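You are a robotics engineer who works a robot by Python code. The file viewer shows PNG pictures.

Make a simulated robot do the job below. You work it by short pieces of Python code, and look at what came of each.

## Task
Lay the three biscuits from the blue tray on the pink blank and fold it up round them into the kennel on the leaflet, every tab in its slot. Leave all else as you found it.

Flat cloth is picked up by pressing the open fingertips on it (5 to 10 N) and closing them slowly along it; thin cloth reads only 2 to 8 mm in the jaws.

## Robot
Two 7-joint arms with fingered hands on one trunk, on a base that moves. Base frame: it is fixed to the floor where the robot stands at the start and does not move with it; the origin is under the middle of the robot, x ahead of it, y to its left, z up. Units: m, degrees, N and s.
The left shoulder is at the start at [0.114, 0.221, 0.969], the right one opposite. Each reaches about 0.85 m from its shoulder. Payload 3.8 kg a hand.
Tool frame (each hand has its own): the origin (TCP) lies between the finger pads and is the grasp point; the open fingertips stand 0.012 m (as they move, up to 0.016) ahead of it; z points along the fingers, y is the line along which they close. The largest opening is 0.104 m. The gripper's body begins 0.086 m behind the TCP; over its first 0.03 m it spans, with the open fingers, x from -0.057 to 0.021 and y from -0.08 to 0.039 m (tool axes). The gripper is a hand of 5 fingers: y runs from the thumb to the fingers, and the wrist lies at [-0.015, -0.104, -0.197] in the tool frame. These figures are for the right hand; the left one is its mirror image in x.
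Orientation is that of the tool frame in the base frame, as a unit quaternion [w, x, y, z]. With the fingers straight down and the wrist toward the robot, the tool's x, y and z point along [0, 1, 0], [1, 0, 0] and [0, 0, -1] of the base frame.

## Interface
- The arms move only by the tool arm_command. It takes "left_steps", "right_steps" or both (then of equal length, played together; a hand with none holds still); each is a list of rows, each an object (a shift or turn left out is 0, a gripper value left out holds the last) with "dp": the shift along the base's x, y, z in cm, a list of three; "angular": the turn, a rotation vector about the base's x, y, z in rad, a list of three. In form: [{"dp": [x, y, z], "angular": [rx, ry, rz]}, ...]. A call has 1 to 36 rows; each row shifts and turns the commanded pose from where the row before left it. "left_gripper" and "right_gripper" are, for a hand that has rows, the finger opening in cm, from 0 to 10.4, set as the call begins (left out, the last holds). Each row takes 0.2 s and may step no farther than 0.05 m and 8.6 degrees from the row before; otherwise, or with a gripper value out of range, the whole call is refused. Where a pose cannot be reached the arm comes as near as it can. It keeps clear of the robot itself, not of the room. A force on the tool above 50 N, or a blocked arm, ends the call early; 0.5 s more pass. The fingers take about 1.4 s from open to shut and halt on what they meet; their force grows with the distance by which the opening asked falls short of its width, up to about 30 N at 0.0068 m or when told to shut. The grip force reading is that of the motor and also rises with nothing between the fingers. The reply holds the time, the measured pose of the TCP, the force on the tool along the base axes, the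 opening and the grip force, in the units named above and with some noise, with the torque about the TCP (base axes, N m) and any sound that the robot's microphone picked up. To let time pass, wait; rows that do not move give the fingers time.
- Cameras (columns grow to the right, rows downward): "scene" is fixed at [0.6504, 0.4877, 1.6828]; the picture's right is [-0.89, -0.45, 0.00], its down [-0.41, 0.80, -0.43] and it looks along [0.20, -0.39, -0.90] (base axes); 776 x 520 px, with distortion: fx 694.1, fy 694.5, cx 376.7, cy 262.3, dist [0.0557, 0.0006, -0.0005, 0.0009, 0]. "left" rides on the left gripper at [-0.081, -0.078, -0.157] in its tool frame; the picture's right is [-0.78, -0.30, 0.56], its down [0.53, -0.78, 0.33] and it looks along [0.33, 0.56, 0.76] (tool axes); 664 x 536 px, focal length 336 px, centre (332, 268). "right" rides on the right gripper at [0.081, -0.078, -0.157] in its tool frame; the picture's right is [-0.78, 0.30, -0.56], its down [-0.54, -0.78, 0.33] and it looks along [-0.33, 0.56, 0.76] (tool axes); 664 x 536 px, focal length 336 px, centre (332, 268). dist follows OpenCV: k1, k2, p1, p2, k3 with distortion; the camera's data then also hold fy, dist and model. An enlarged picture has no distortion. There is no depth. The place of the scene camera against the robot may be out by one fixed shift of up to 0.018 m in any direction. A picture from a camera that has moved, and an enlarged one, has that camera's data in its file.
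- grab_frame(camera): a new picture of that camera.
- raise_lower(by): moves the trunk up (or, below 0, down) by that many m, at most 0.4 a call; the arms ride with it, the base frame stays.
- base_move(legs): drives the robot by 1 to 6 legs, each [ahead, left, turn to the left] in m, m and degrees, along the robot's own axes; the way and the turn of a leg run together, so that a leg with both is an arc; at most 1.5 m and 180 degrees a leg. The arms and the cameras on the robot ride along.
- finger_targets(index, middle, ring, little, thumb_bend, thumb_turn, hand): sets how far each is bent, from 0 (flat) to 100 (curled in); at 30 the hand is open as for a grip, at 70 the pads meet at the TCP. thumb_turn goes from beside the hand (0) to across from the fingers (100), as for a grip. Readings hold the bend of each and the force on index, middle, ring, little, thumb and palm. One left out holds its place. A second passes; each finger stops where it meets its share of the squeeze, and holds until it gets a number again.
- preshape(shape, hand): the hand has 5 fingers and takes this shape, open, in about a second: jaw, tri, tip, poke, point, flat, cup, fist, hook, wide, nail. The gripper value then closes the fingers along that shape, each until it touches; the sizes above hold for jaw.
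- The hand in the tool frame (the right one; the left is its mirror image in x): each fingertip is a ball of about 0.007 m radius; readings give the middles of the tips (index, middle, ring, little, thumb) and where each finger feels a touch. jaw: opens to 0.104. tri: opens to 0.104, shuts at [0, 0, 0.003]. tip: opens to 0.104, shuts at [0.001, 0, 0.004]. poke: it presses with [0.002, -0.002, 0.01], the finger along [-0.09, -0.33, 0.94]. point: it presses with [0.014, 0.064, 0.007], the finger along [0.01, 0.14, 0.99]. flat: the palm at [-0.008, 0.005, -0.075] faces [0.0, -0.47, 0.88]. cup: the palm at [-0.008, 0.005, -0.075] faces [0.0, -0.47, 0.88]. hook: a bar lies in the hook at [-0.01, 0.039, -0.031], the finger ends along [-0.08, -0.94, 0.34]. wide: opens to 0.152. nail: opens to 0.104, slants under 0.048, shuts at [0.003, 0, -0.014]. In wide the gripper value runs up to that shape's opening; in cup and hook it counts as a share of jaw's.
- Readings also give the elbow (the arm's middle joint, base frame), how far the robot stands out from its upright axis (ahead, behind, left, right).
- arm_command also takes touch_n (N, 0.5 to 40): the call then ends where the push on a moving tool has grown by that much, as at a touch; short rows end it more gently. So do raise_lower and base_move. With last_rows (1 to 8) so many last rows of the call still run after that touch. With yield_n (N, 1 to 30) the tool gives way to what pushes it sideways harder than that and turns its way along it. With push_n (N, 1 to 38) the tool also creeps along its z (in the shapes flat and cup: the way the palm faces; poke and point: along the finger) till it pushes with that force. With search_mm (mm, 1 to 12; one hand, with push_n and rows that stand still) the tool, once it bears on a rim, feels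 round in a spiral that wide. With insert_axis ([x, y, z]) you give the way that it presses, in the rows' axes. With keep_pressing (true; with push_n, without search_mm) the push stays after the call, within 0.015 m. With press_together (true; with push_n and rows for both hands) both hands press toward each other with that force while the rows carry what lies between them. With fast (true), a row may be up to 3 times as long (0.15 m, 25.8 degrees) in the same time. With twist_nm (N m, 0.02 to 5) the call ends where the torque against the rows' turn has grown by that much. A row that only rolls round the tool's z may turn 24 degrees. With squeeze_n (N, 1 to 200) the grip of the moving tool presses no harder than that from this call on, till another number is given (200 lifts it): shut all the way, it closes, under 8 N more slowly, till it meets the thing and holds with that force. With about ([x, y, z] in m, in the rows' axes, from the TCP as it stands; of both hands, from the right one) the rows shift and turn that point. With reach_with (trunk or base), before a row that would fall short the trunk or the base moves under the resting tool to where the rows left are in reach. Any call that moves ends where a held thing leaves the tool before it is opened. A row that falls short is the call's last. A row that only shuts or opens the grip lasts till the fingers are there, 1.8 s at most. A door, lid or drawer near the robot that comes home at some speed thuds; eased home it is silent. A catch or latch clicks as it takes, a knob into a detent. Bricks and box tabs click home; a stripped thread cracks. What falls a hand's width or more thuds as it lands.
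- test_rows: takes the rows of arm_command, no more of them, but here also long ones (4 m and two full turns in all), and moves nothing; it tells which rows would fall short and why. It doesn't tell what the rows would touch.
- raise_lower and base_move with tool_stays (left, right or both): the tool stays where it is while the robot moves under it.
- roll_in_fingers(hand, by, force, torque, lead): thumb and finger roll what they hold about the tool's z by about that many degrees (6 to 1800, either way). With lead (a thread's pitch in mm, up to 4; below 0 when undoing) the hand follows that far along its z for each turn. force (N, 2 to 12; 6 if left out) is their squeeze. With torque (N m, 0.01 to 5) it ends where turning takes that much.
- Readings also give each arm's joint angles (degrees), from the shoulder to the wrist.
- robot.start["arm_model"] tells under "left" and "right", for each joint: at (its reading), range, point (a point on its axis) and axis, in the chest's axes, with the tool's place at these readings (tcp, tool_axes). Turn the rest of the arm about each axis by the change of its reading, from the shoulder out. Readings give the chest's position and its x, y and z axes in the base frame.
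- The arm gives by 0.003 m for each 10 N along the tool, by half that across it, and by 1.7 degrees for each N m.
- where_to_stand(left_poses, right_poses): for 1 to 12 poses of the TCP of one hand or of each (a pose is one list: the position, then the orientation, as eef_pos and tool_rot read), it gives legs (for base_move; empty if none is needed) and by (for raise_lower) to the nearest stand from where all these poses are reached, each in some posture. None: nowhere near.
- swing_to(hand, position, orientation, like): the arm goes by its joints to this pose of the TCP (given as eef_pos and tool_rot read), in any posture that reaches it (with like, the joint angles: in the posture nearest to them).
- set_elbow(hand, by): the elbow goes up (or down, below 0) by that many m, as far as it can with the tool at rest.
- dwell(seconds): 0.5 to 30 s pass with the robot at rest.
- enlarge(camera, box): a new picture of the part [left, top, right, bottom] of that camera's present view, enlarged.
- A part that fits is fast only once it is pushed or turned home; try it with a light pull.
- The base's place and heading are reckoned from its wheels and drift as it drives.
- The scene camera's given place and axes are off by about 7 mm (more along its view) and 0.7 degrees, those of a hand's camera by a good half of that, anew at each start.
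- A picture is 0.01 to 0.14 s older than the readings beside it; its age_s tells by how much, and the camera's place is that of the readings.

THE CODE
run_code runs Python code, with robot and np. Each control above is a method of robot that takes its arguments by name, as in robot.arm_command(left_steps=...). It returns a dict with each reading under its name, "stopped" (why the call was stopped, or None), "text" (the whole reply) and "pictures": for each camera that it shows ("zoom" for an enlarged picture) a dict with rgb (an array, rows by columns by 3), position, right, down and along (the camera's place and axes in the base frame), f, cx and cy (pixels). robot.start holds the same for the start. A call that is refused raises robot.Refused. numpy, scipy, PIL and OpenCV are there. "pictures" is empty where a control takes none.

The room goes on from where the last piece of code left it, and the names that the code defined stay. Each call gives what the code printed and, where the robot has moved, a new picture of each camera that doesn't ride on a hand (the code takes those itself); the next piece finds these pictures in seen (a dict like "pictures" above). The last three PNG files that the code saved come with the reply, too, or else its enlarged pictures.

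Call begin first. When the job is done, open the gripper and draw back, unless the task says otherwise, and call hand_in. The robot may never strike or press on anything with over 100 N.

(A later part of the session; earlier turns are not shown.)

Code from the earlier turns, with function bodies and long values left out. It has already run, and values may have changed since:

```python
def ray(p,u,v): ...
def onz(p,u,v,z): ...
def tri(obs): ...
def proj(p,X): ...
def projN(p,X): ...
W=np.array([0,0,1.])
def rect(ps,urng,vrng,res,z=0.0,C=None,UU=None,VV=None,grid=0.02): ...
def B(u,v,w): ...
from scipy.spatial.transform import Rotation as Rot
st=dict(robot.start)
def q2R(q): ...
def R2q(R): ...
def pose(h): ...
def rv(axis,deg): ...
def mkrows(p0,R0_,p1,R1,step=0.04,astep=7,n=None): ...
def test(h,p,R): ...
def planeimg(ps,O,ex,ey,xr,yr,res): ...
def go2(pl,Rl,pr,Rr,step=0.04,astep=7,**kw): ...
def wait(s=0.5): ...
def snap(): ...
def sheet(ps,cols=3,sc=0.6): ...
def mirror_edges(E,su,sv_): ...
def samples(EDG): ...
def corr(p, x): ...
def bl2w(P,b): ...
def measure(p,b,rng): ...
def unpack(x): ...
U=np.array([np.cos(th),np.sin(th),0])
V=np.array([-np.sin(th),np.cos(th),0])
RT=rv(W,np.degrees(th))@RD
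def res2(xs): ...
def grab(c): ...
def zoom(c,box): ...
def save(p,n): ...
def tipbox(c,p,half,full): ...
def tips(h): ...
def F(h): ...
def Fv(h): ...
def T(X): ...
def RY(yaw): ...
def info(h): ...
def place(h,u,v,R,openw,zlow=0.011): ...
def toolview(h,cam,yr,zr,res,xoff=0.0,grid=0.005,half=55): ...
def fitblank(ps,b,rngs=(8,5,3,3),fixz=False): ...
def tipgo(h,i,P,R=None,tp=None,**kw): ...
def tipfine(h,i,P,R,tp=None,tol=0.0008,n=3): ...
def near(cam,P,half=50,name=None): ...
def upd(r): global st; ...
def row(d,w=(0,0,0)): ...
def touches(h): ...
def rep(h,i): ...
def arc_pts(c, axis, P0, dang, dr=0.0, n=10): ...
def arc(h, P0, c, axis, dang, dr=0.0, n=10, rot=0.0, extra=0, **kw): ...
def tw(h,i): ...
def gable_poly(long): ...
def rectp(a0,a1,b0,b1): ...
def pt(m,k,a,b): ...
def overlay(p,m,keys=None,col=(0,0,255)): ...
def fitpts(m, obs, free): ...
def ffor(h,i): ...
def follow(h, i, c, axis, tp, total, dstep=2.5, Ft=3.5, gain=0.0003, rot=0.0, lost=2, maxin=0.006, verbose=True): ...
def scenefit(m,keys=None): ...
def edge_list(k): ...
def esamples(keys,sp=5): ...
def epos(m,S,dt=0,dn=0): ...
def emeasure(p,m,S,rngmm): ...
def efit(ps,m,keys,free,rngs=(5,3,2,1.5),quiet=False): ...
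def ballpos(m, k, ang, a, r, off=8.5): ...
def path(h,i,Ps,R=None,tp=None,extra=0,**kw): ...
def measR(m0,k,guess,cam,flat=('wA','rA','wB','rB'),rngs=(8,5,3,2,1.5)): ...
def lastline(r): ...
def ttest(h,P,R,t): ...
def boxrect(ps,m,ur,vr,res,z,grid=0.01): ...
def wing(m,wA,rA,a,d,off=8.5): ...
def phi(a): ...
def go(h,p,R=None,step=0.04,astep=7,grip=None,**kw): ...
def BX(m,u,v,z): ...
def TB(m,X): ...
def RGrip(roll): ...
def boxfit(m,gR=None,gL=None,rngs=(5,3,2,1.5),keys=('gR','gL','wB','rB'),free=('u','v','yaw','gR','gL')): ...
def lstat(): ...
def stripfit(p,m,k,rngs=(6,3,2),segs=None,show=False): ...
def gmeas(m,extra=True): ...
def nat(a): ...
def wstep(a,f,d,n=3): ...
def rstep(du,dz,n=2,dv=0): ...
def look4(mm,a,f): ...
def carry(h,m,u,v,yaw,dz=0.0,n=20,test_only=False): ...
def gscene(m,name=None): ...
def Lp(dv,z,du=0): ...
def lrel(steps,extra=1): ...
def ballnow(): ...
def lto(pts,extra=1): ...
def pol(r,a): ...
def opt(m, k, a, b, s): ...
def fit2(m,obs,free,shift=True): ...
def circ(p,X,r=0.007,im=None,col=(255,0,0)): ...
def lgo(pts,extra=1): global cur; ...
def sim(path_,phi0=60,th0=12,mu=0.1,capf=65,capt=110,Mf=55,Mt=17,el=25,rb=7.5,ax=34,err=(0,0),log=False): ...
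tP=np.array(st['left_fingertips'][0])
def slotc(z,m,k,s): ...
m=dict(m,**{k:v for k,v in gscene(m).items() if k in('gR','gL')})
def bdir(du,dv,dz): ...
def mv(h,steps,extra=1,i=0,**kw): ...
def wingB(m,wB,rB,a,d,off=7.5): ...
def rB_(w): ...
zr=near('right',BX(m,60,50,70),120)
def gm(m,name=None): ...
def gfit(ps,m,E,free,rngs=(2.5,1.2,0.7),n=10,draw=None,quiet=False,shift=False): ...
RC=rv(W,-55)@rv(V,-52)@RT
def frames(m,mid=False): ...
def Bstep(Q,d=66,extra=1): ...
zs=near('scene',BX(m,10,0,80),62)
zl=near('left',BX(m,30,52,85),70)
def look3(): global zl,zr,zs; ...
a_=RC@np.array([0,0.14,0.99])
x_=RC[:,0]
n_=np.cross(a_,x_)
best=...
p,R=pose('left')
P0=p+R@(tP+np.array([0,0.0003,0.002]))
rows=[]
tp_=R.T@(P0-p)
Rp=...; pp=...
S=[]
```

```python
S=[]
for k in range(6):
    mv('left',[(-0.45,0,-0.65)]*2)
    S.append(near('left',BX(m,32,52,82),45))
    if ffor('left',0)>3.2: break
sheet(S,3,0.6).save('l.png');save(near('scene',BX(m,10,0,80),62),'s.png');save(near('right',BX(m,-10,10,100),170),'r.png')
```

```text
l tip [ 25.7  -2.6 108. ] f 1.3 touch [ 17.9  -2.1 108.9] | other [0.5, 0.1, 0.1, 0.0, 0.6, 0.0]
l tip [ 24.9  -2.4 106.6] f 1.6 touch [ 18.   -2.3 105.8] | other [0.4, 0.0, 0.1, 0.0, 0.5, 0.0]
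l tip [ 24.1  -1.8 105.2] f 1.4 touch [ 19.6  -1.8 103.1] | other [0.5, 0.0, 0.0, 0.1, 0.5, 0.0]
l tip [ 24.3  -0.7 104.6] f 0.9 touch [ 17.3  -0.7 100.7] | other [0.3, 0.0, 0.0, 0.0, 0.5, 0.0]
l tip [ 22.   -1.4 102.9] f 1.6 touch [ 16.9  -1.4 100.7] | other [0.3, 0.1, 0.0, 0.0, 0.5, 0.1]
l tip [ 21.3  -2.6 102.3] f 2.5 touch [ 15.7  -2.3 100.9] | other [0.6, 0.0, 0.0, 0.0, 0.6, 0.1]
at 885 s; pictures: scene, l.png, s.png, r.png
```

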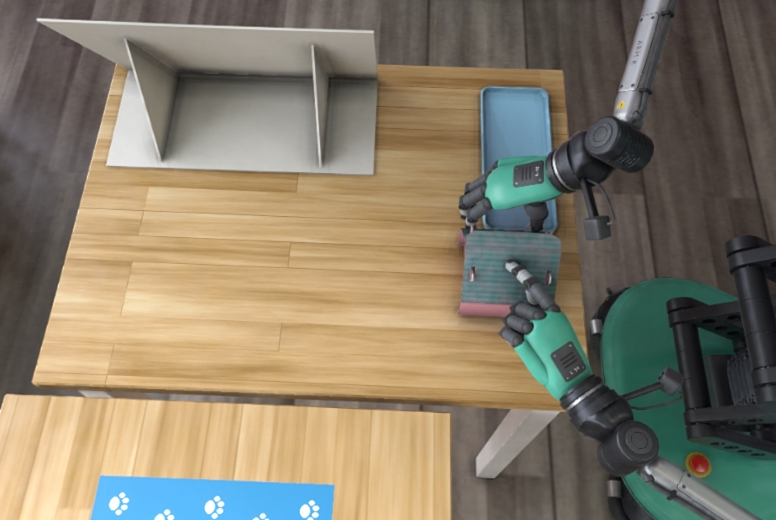

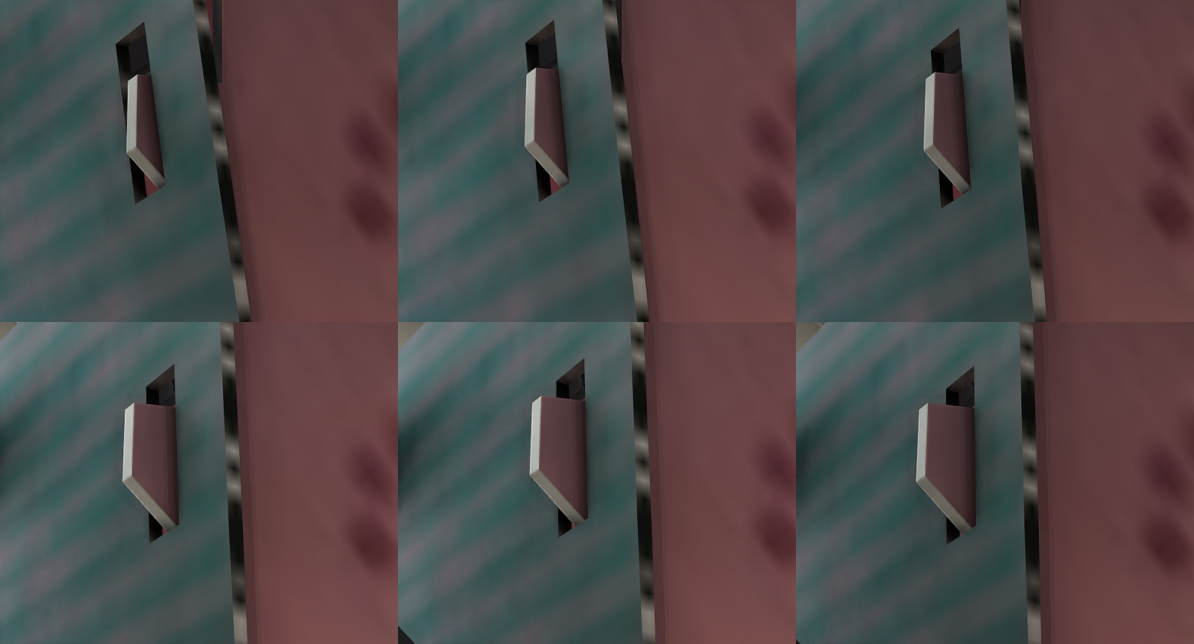

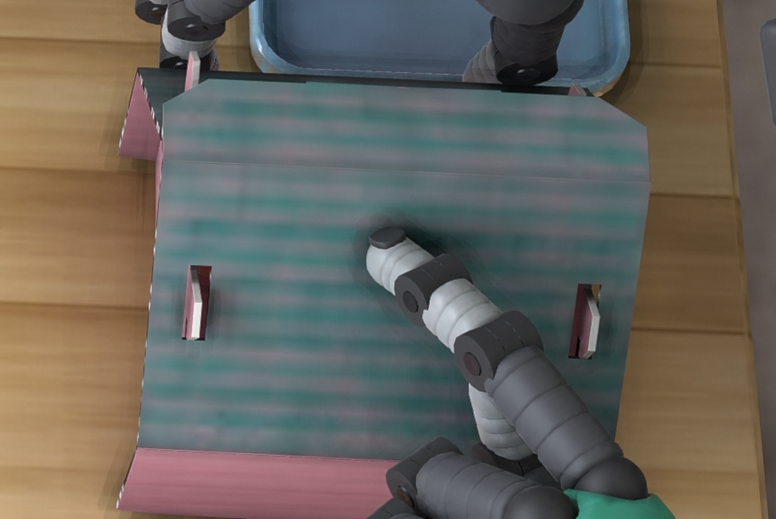

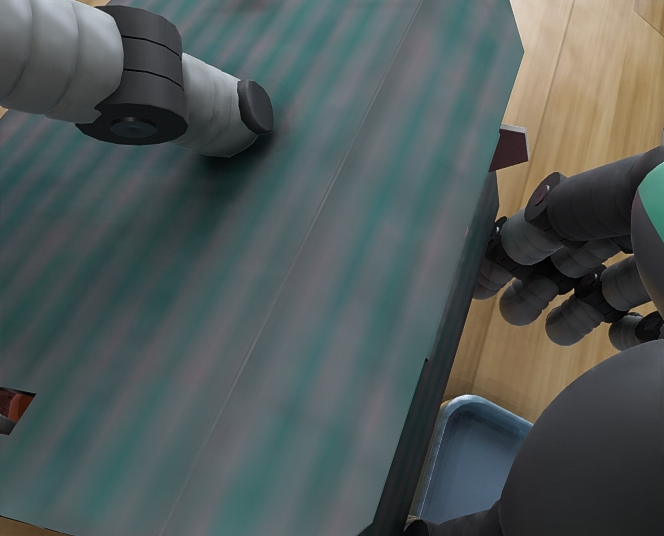

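```python
save(near('left',BX(m,36,52,80),24),'l.png')
a=near('scene',BX(m,36,-51,82),20);b=near('scene',BX(m,36,51,82),20);sheet([a,b],2,0.8).save('s.png')
zs=near('scene',BX(m,10,0,80),62)
obs=[(zs,'rB',-62.4,0,-1,138,448),(zs,'fl',-62.4,0,-1,165,162),(zs,'fl',62.4,0,-1,650,180),(zs,'fl',-50.4,24.5,-1,208,81),(zs,'fl',50.4,24.5,-1,598,97),(zs,'wB',-62.4,3.2,-1,120,509),
(zs,'rA',-62.4,0,-1,137,68),(zs,'wA',-62.4,3.2,0,119,154),(zs,'rB',-47.3,53,-1,212,266),(zs,'rB',-53.2,32.2,-1,182,339),(zs,'rB',47.3,32.2,-1,569,358),(zs,'rB',53.2,53,-1,602,284)]
mm=fit2(dict(m,wB=85,rB=50),obs,['u','v','yaw','wB','rB','fl'],shift=False)
save(near('left',BX(m,0,60,100),60),'l2.png')
```

```text
{'u': -137.7, 'v': -17.7, 'yaw': 89.6, 'wB': 86.3, 'rB': 46.8, 'fl': 50.2} shift [] res mm [ 0.1  0.5 -0.6 -0.6  0.6  0.4 -0.  -0.1  0.1  0.2 -0.6  0.9  0.1 -1.2 -0.4  0.3  0.1 -0.   0.3  0.   0.3 -0.3  0.2 -0.1]
at 885 s; pictures: l.png, s.png, l2.png
```

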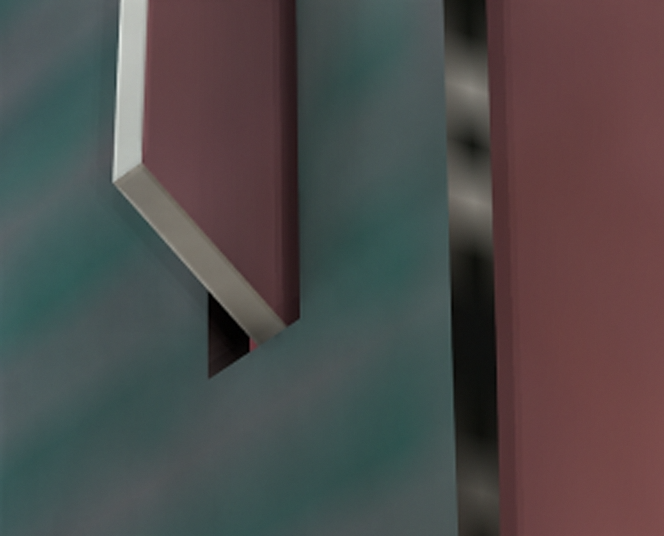

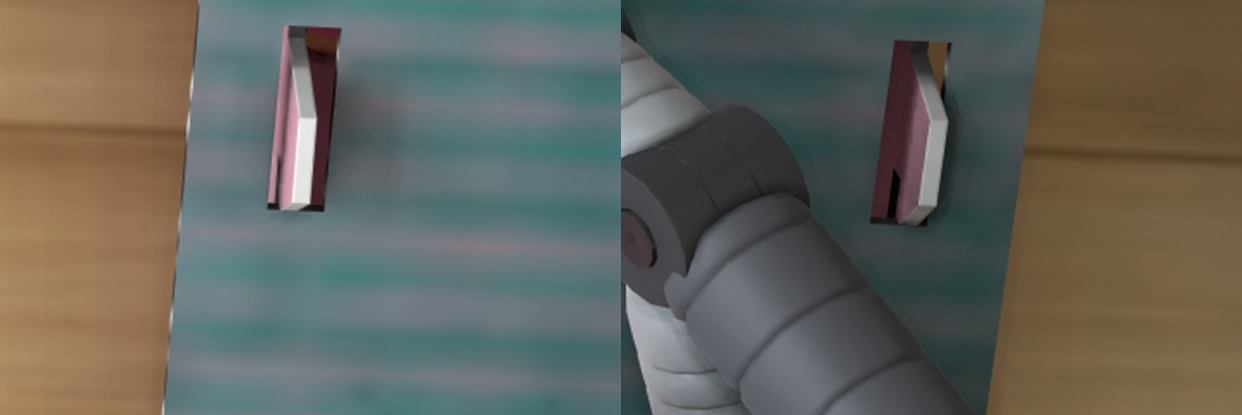

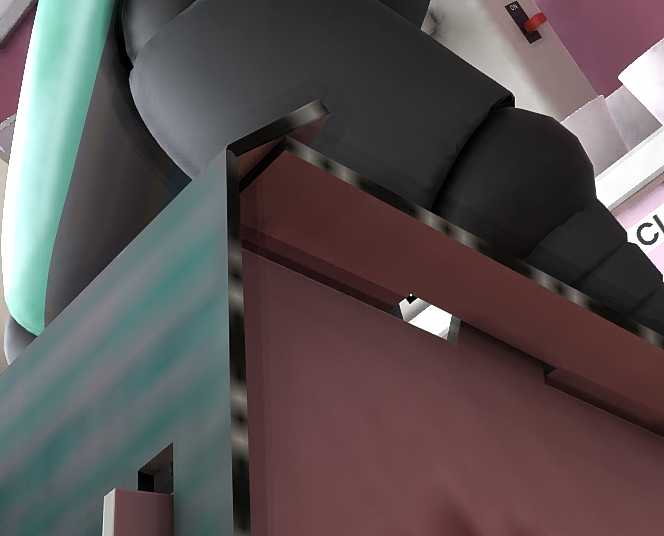

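```python
S=[];S2=[]
for k in range(3):
    mv('left',[(-0.45,0,-0.65)]*2)
    S.append(near('left',BX(m,36,52,80),24));S2.append(near('left',BX(m,-8,60,105),45))
    if ffor('left',0)>5.5: break
sheet(S+S2,len(S),0.6).save('l.png')
```

```text
l tip [ 20.3  -3.1 101.8] f 4.0 touch [ 14.5  -3.5 101.4] | other [0.6, 0.0, 0.0, 0.1, 0.7, 0.0]
l tip [ 19.6  -3.3 100.9] f 4.7 touch [ 14.6  -3.1 100.2] | other [1.1, 0.0, 0.0, 0.0, 0.9, 0.0]
l tip [ 18.9  -1.5 100.8] f 6.0 touch [ 11.5  -1.5 101.1] | other [1.3, 0.0, 0.0, 0.0, 1.0, 0.0]
at 888 s; pictures: scene, l.png
```

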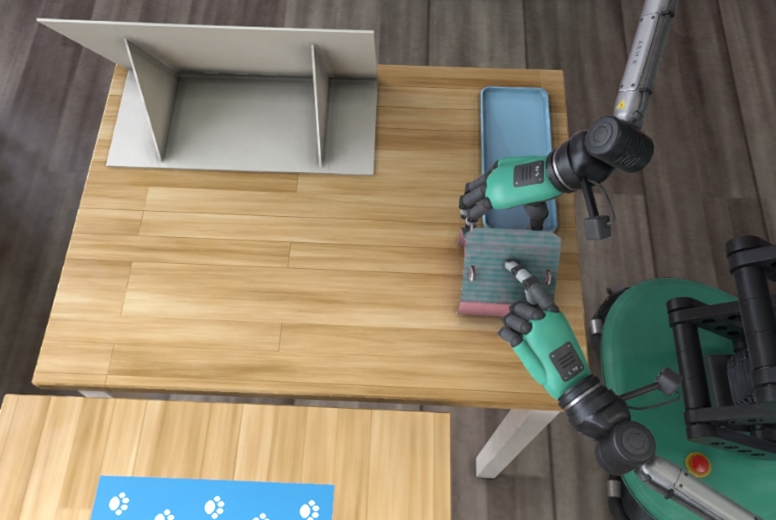

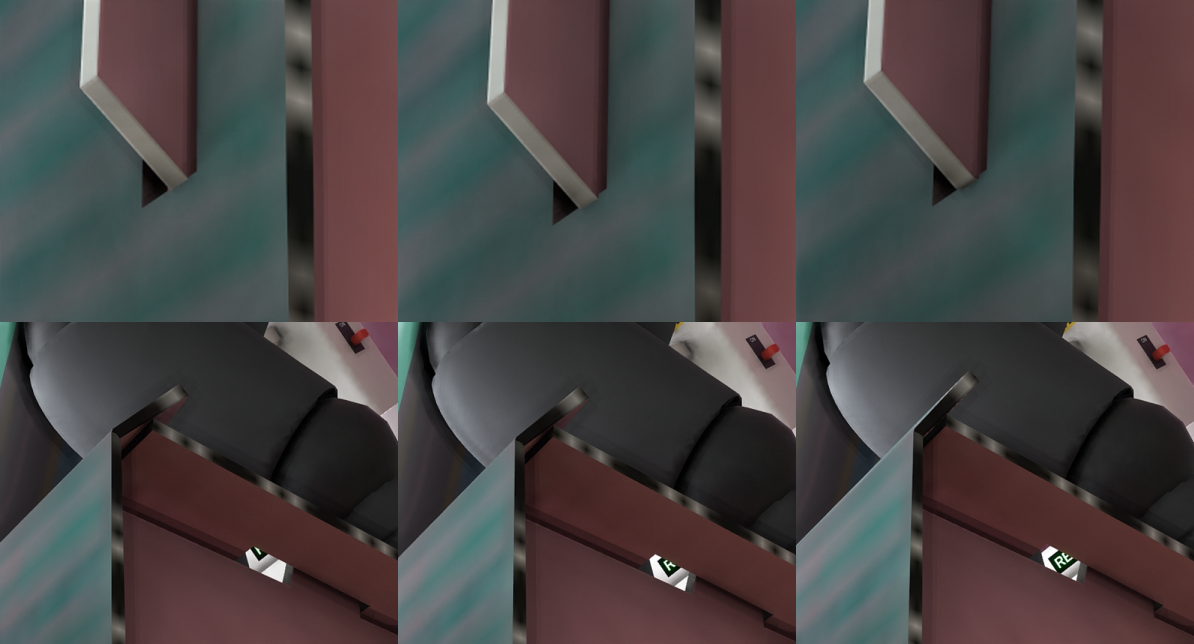

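```python
S=[];S2=[]
for k in range(3):
    mv('left',[(-0.6,0,0.55)]*2)
    S.append(near('left',BX(m,36,52,80),24));S2.append(near('left',BX(m,-8,60,105),45))
sheet(S+S2,len(S),0.6).save('l.png');save(near('scene',BX(m,10,0,80),62),'s.png')
```

```text
l tip [ 19.3  -2.8 101.9] f 6.6 touch [ 12.4  -2.  101.8] | other [1.2, 0.1, 0.1, 0.0, 1.1, 0.1]
l tip [ 19.2  -1.2 101.3] f 6.7 touch [12.4 -0.9 99.9] | other [1.4, 0.1, 0.0, 0.1, 1.2, 0.1]
l tip [ 17.7  -2.7 101.8] f 5.9 touch [ 10.5  -3.3 101.6] | other [2.0, 0.0, 0.0, 0.1, 1.4, 0.0]
at 890 s; pictures: scene, l.png, s.png
```

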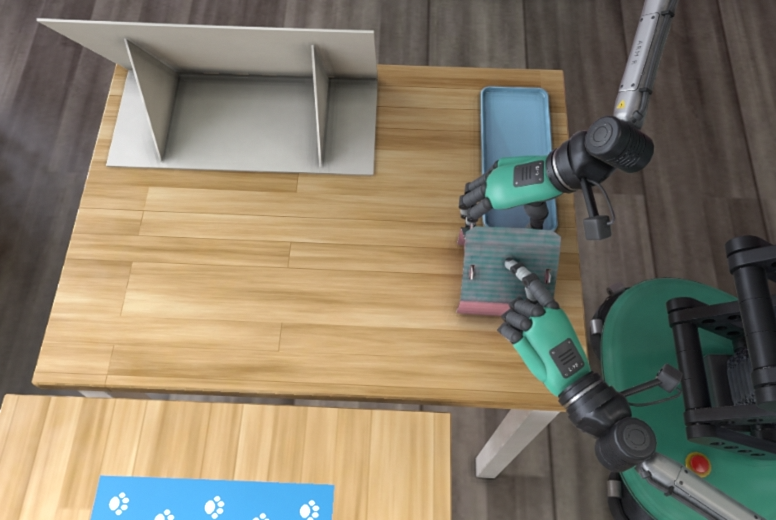

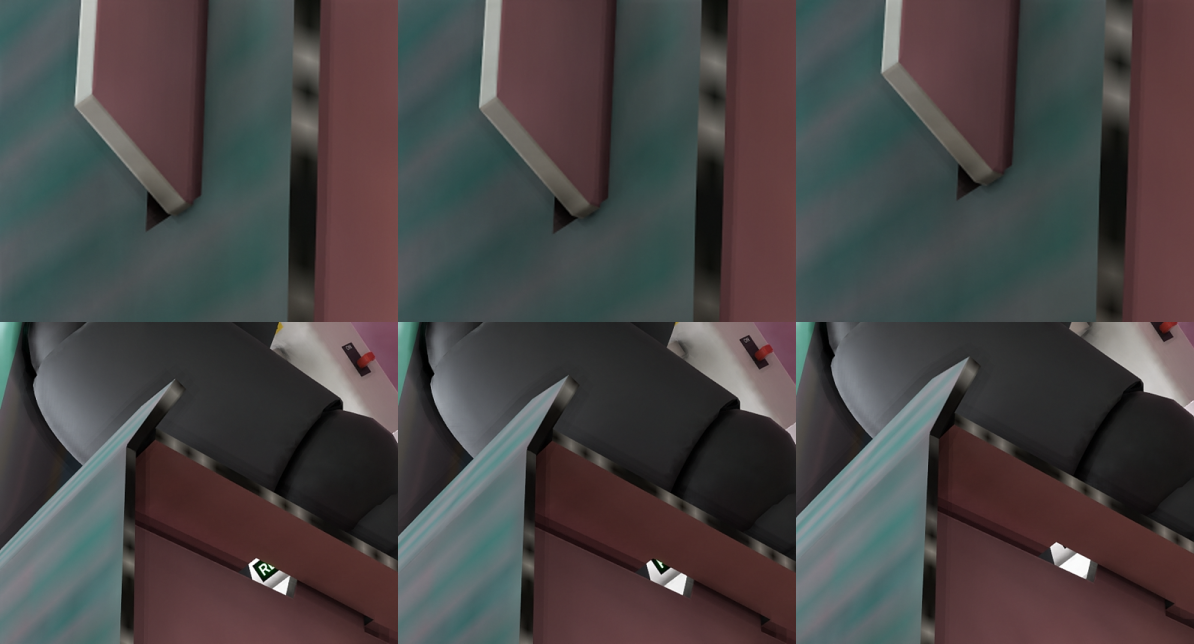

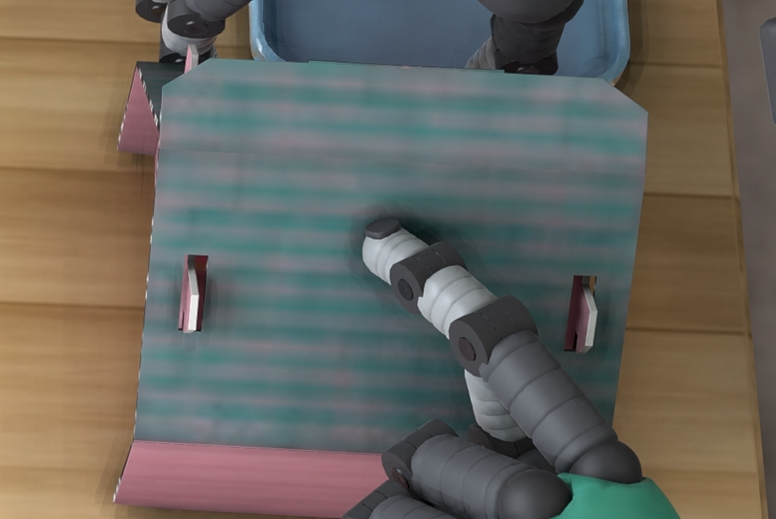

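```python
S=[];S2=[]
for k in range(4):
    mv('left',[(0.35,0,0.6)]*2)
    S.append(near('left',BX(m,35,52,80),24));S2.append(near('left',BX(m,-8,60,105),45))
    if ffor('left',0)<1.6: break
sheet(S+S2,len(S),0.5).save('l.png');save(near('scene',BX(m,10,0,80),62),'s.png')
```

```text
l tip [ 17.9  -2.3 102. ] f 3.9 touch [  9.9  -2.4 100.6] | other [2.1, 0.0, 0.1, 0.0, 1.5, 0.1]
l tip [ 18.   -2.7 100.1] f 2.2 touch [13.  -2.2 97.8] | other [1.8, 0.0, 0.0, 0.1, 1.3, 0.0]
l tip [ 17.6  -2.4 106.3] f 1.3 touch [ 13.8  -2.6 102.4] | other [0.7, 0.0, 0.0, 0.0, 0.7, 0.0]
at 893 s; pictures: scene, l.png, s.png
```

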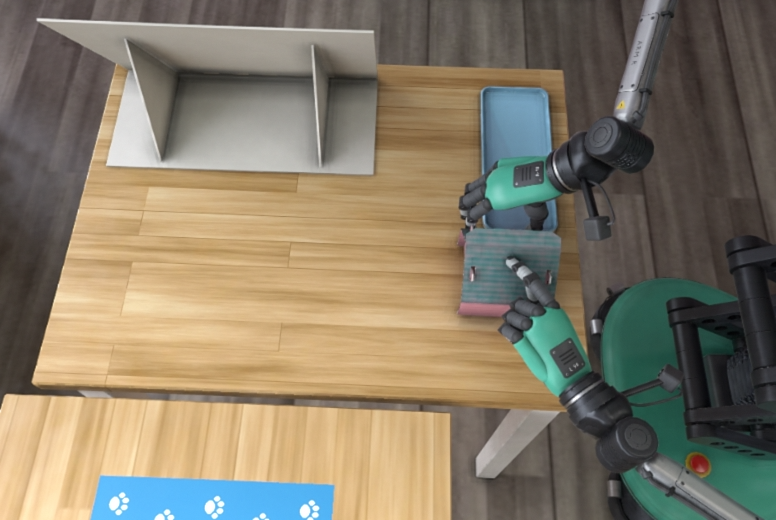

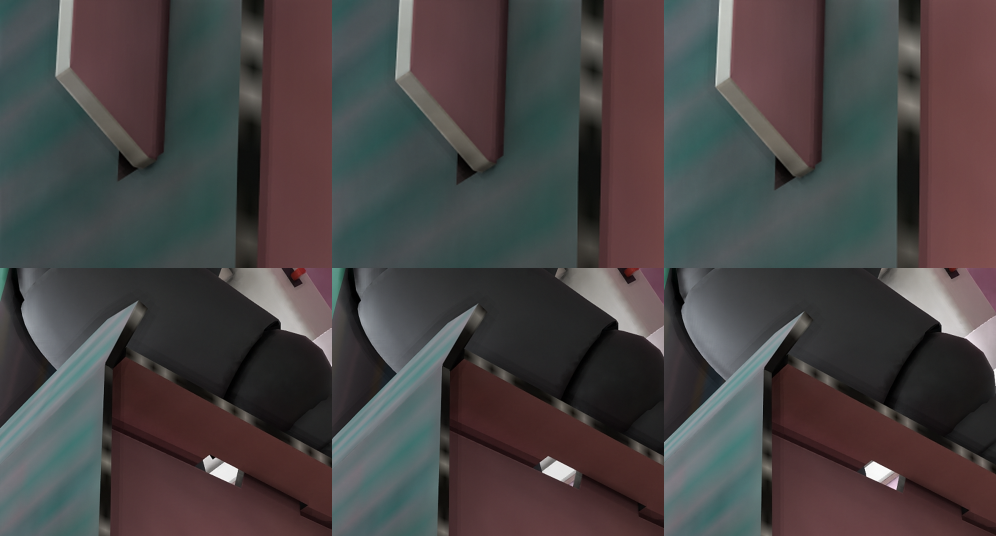

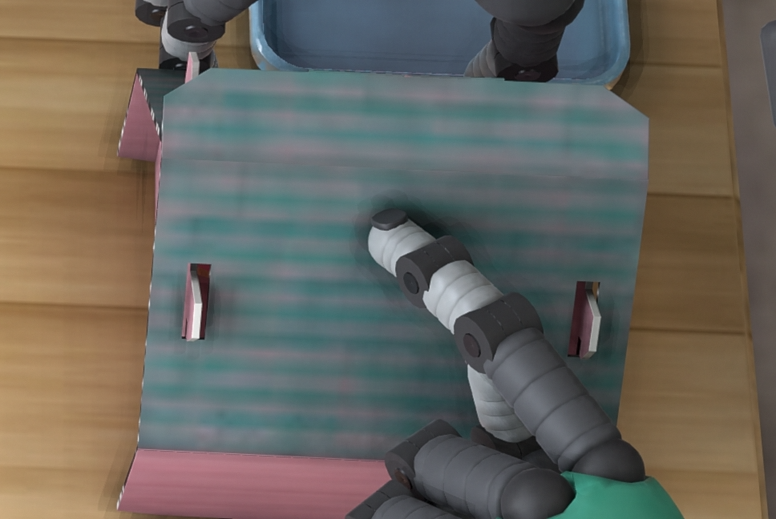

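```python
S=[];S2=[]
mv('left',[(-0.1,0,-0.9)]*4)
for k in range(4):
    mv('left',[(-0.35,0,-0.75)]*2)
    S.append(near('left',BX(m,35,52,80),24));S2.append(near('left',BX(m,-5,60,108),30))
    if ffor('left',0)>8.5: break
sheet(S+S2,len(S),0.5).save('l.png');save(near('scene',BX(m,10,0,80),62),'s.png');print(Fv('left'))
```

```text
l tip [ 17.6  -3.  104.2] f 3.6 touch [ 12.2  -3.5 101.2] | other [1.1, 0.0, 0.0, 0.0, 0.6, 0.0]
l tip [ 16.8  -2.5 103.3] f 5.1 touch [ 12.2  -2.3 101.2] | other [1.2, 0.0, 0.0, 0.0, 0.7, 0.0]
l tip [ 17.9  -1.6 103.1] f 6.1 touch [ 11.3  -2.4 101.9] | other [1.2, 0.0, 0.0, 0.1, 0.8, 0.0]
l tip [ 16.6  -2.2 100.1] f 8.0 touch [ 11.3  -3.  100.3] | other [1.4, 0.0, 0.0, 0.0, 1.0, 0.1]
l tip [ 16.1  -3.2 100.2] f 8.8 touch [10.  -2.5 99.3] | other [1.5, 0.0, 0.0, 0.0, 1.1, 0.0]
[0.2961 4.2979 7.3   ]
at 899 s; pictures: scene, l.png, s.png
```

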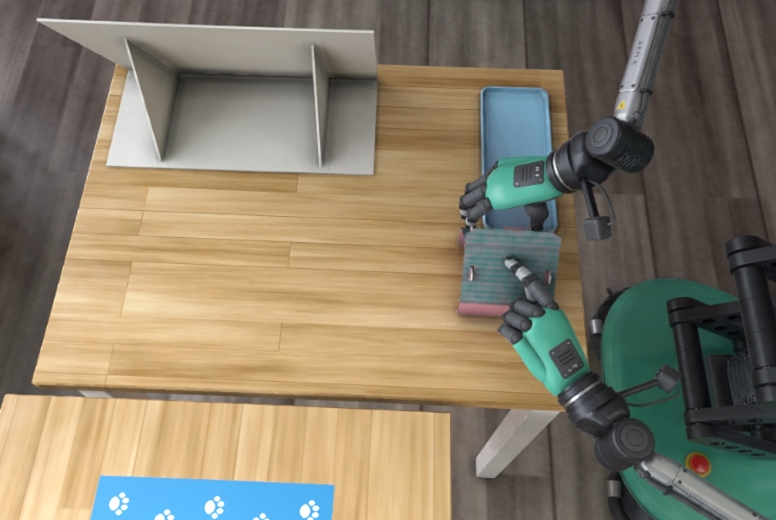

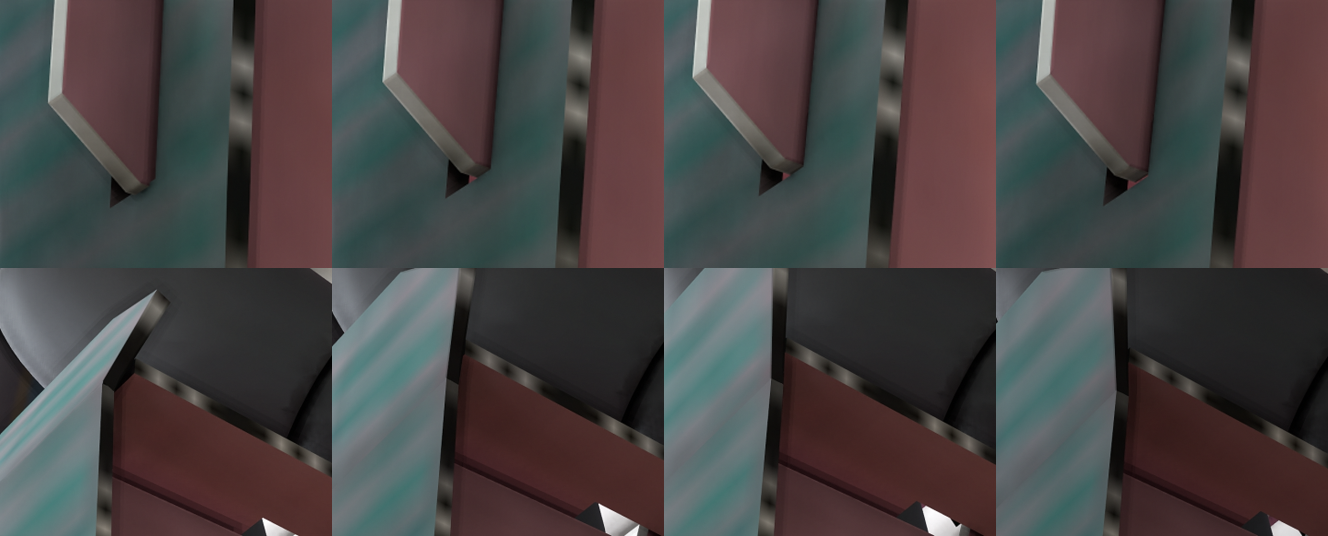

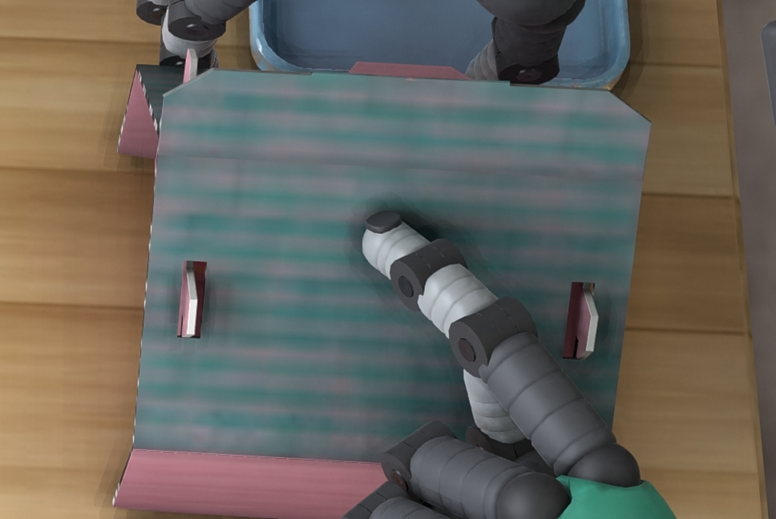

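```python
S=[];S2=[]
for k in range(4):
    mv('left',[(-0.35,0,0.75)]*2)
    S.append(near('left',BX(m,35,52,80),24));S2.append(near('left',BX(m,-5,60,108),30))
sheet(S+S2,len(S),0.5).save('l.png');save(near('scene',BX(m,10,0,80),62),'s.png');print(Fv('left'))
```

```text
l tip [ 16.1  -3.8 101.4] f 9.1 touch [  9.9  -2.3 101.4] | other [1.6, 0.1, 0.0, 0.1, 1.1, 0.0]
l tip [ 16.4  -1.6 102.6] f 8.7 touch [  9.   -2.5 102.5] | other [2.0, 0.0, 0.0, 0.0, 1.3, 0.0]
l tip [ 13.   -2.8 100.5] f 8.1 touch [ 7.8 -3.4 98.7] | other [2.0, 0.0, 0.0, 0.1, 1.6, 0.1]
l tip [ 14.5  -2.9 102.1] f 6.3 touch [  8.4  -2.4 100.7] | other [2.2, 0.0, 0.0, 0.0, 1.7, 0.2]
[0.9572 4.9783 4.1   ]
at 902 s; pictures: scene, l.png, s.png
```

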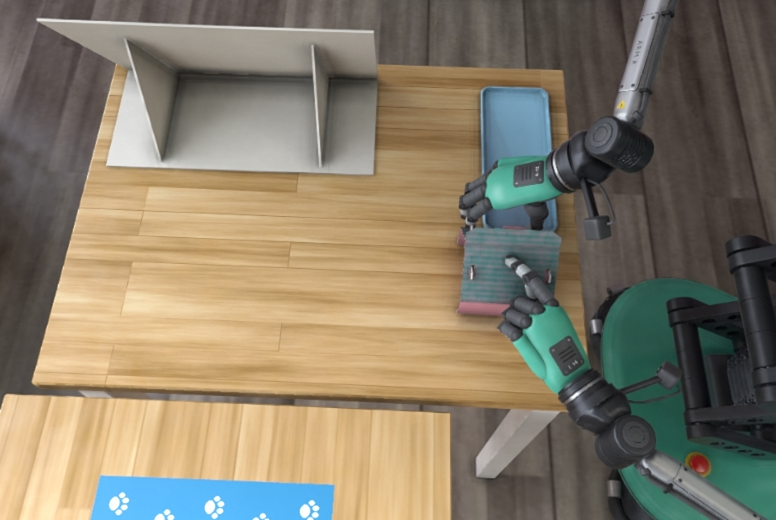

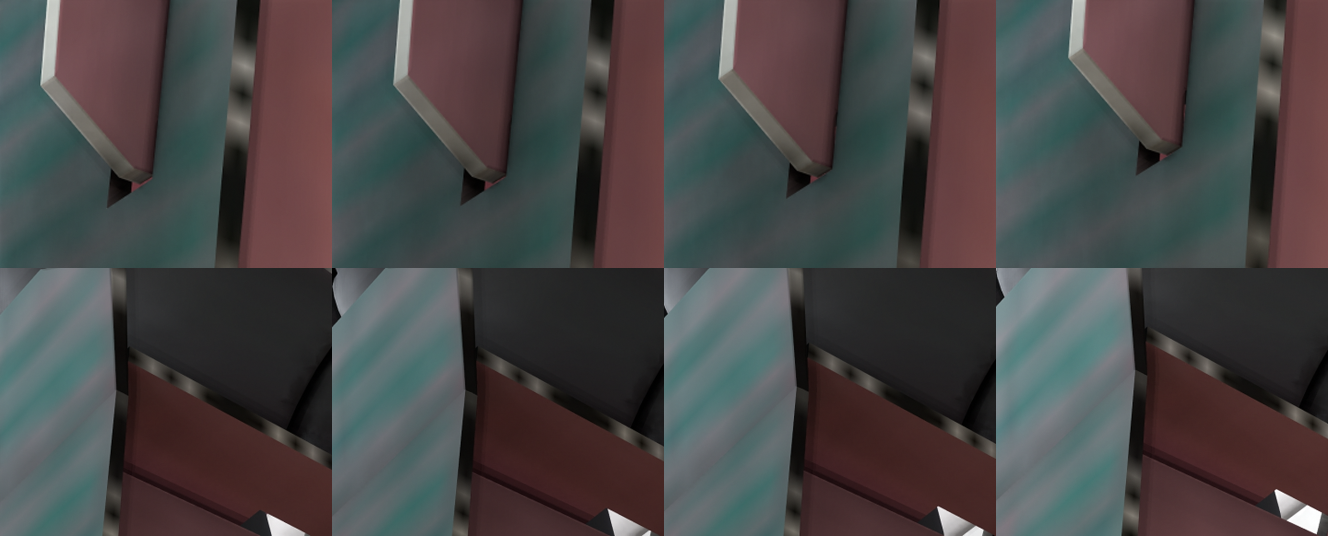

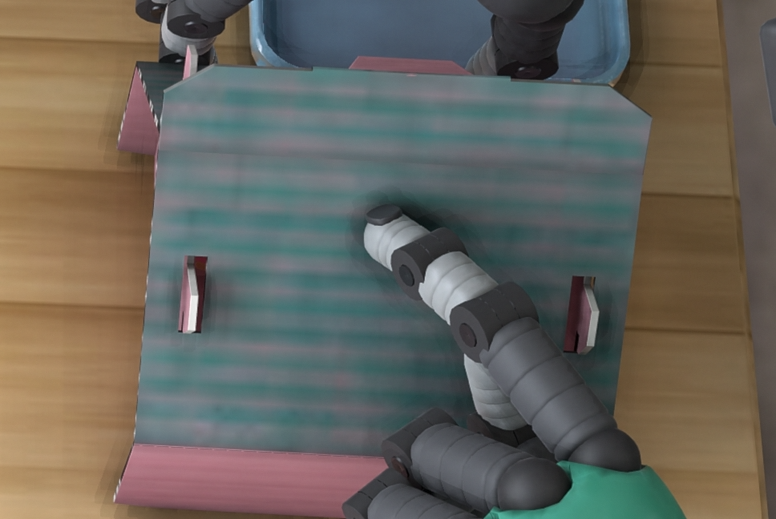

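```python
S=[];S2=[]
for k in range(4):
    mv('left',[(0.1,0,0.55)]*2)
    S.append(near('left',BX(m,35,52,80),24));S2.append(near('left',BX(m,-5,60,108),30))
    if ffor('left',0)<1.7: break
sheet(S+S2,len(S),0.5).save('l.png');save(near('scene',BX(m,10,0,80),62),'s.png');print(Fv('left'))
```

```text
l tip [ 13.5  -1.7 101.7] f 6.0 touch [  7.8  -2.1 100.6] | other [2.6, 0.0, 0.1, 0.1, 2.0, 0.0]
l tip [ 13.1  -2.  104.1] f 3.8 touch [  5.1  -1.5 101.4] | other [2.0, 0.1, 0.0, 0.0, 1.5, 0.0]
l tip [ 14.1  -2.3 105.7] f 1.8 touch [  8.9  -2.6 101.8] | other [1.3, 0.1, 0.0, 0.1, 1.0, 0.0]
l tip [ 13.2  -2.1 105.9] f 1.0 touch [  8.7  -2.3 100.9] | other [0.6, 0.0, 0.1, 0.0, 0.5, 0.0]
[-0.0096  0.6708 -0.2   ]
at 906 s; pictures: scene, l.png, s.png
```

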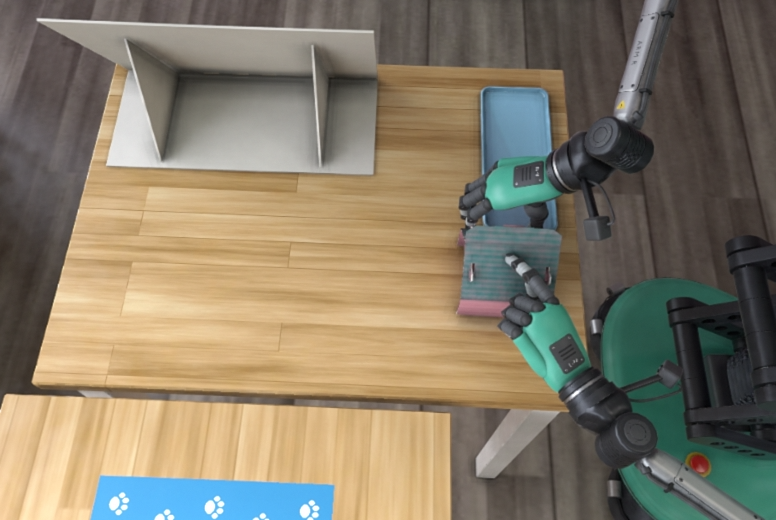

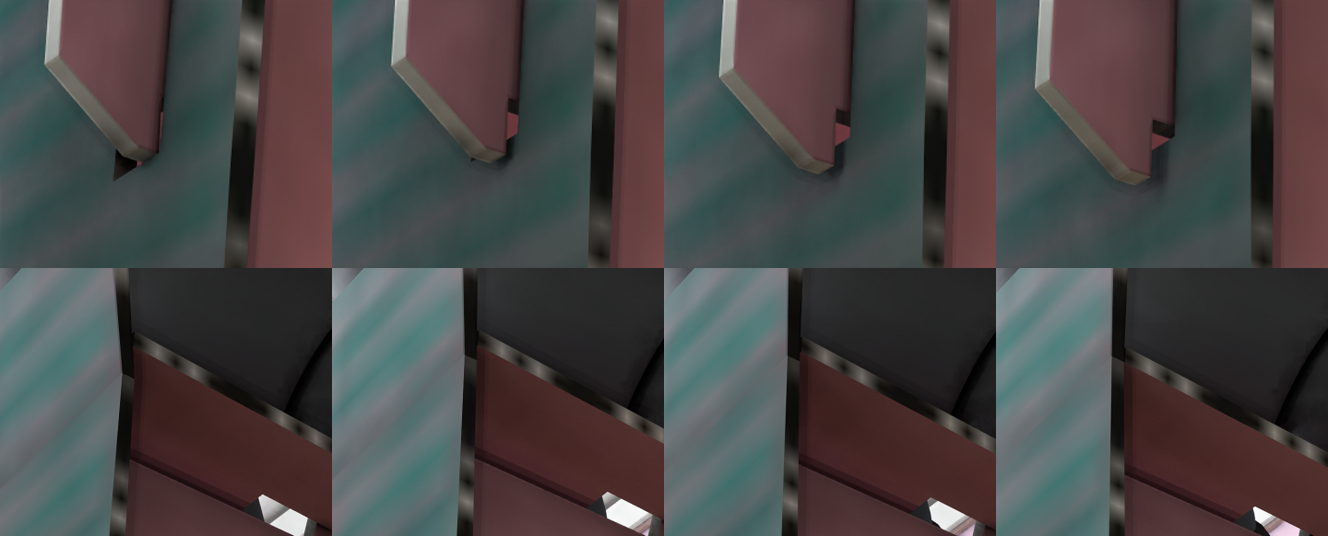

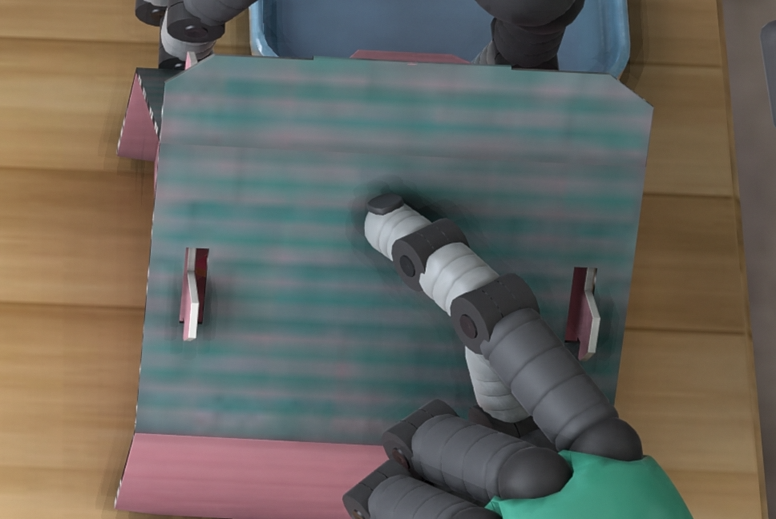

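```python
mv('left',[(0.6,0,0.6)]*5)
mv('left',[(1.5,0,1.5)]*3+[(5,0,5)]*3);wait(1.5)
print(st['right_finger forces'])
zs=near('scene',BX(m,5,0,80),62);save(zs,'s.png');zl=near('left',BX(m,5,55,85),110);save(zl,'l.png');zr=near('right',BX(m,-15,10,100),190);save(zr,'r.png')
```

```text
l tip [ 16.1  -3.6 108.2] f 0.3 touch None | other [0.5, 0.1, 0.0, 0.0, 0.3, 0.1]
l tip [ 34.6  -2.6 128.2] f 0.0 touch None | other [0.2, 0.0, 0.0, 0.0, 0.1, 0.0]
[0.3, 0.0, 0.1, 0.0, 0.1, 0.0]
at 910 s; pictures: scene, s.png, l.png, r.png
```

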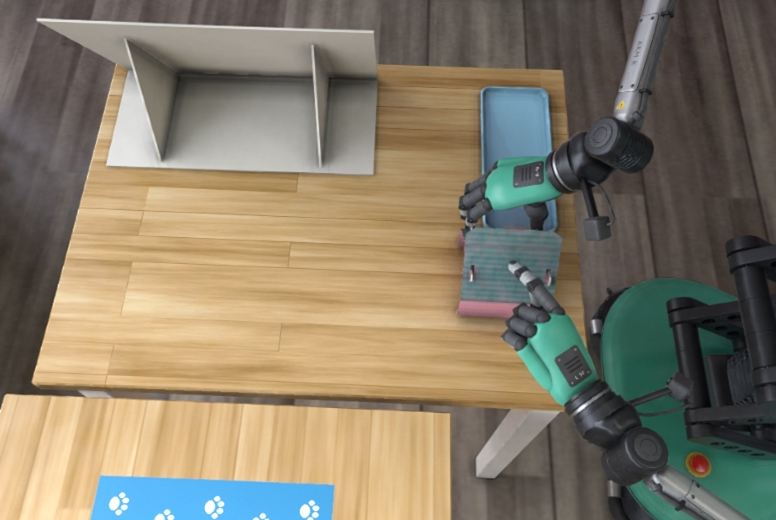

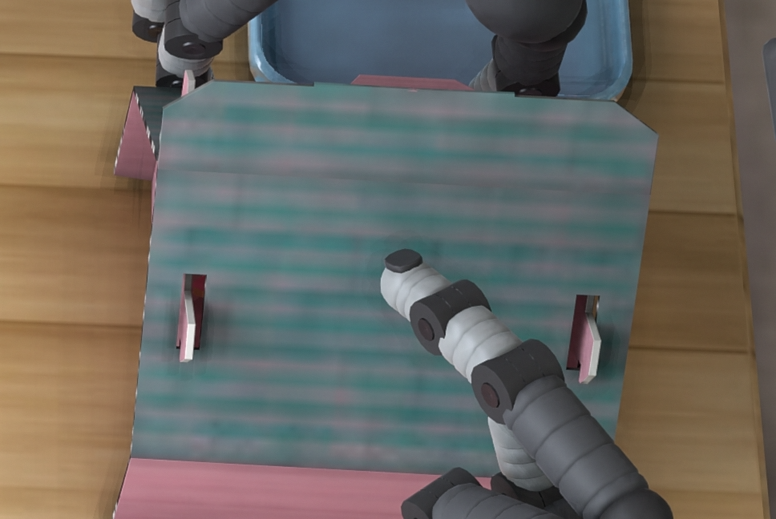

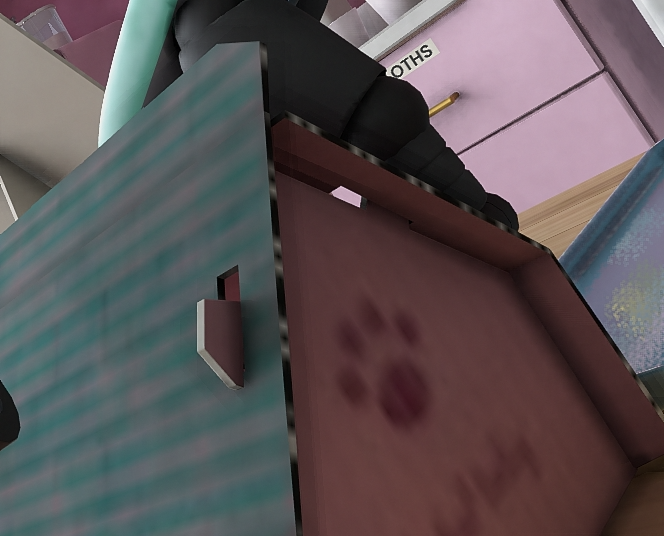

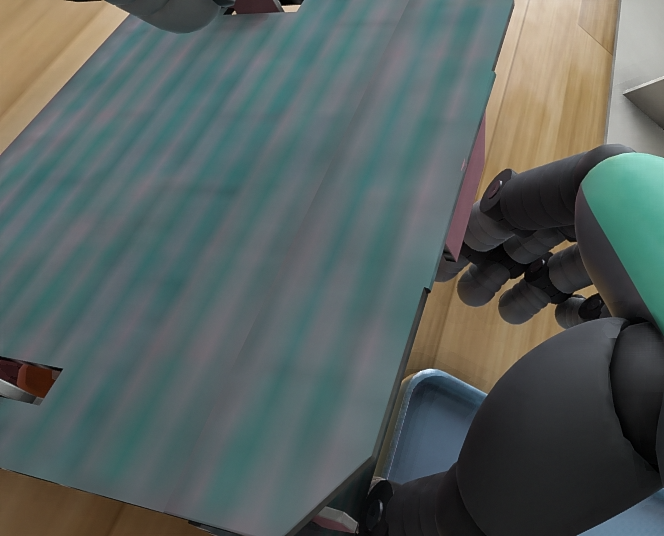

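```python
obs=[(zs,'rB',-62.4,0,-1,132,458),(zs,'fl',-62.4,0,-1,160,170),(zs,'fl',62.4,0,-1,653,191),(zs,'fl',-50.4,24.5,-1,207,81),(zs,'fl',50.4,24.5,-1,614,101),(zs,'fl',62.4,16.3,-1,658,133),
(zs,'rA',-62.4,0,-1,134,86),(zs,'wA',-62.4,3.2,0,115,173),(zs,'rB',-47.3,53,-1,207,275),(zs,'rB',-53.2,32.2,-1,176,347),(zs,'rB',47.3,32.2,-1,567,369),(zs,'rB',53.2,53,-1,600,296),(zs,'tb',-12,11,-1,359,75),(zs,'tb',12,11,-1,460,80)]
mm=fit2(dict(m,wB=90,rB=43,fl=0),obs,['u','v','yaw','wB','rB','fl','tb'],shift=False)
m.update({k:mm[k] for k in('u','v','yaw','wB','rB','fl')})
print(TB(m,pt(m,'fl',0,0)).round(1),TB(m,pt(m,'tb',0,0)).round(1))
RF=rv(W,-70)@rv(V,-44)@RT
def fpos(ang,r=18,a=0,off=7.5): return ballpos(m,'fl',ang,a,r,off)
print([ttest('left',fpos(a_),RF,tP)[:60] for a_ in(-20,0,40,70)])
tipgo('left',0,BX(m,20,0,143),RF,tp=tP,step=0.01,astep=3)
path('left',0,[BX(m,12,0,142),BX(m,4,0,140),fpos(m['fl'],18,0,13)],RF,tp=tP,extra=2);rep('left',0)
save(near('left',BX(m,-5,40,110),90),'l.png');save(near('right',BX(m,-15,10,110),170),'r.png')
```

```text
{'u': -136.9, 'v': -16.1, 'yaw': 89.2, 'wB': 90.5, 'rB': 42.7, 'fl': 0.4, 'tb': 97.5} shift [] res mm [-0.2  0.4 -0.7 -0.1 -0.5  0.9  1.5 -0.2  0.5 -0.2  0.4  0.2 -0.2 -0.8 -0.3  0.7  0.  -0.3  0.3  0.2  0.1 -0.3  0.2 -0.5  0.2 -0.  -1.3 -0.1]
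[ -1.2  -0.  114. ] [-16.6   0.  131.7]
['every row is in reach', 'every row is in reach', 'every row is in reach', 'every row is in reach']
left tip [-135.1  -20.   139.4] F [-0.1  0.8  1.1] ff [0.0, 0.0, 0.0, 0.0, 0.0, 0.1] touch []
at 913 s; pictures: scene, l.png, r.png
```

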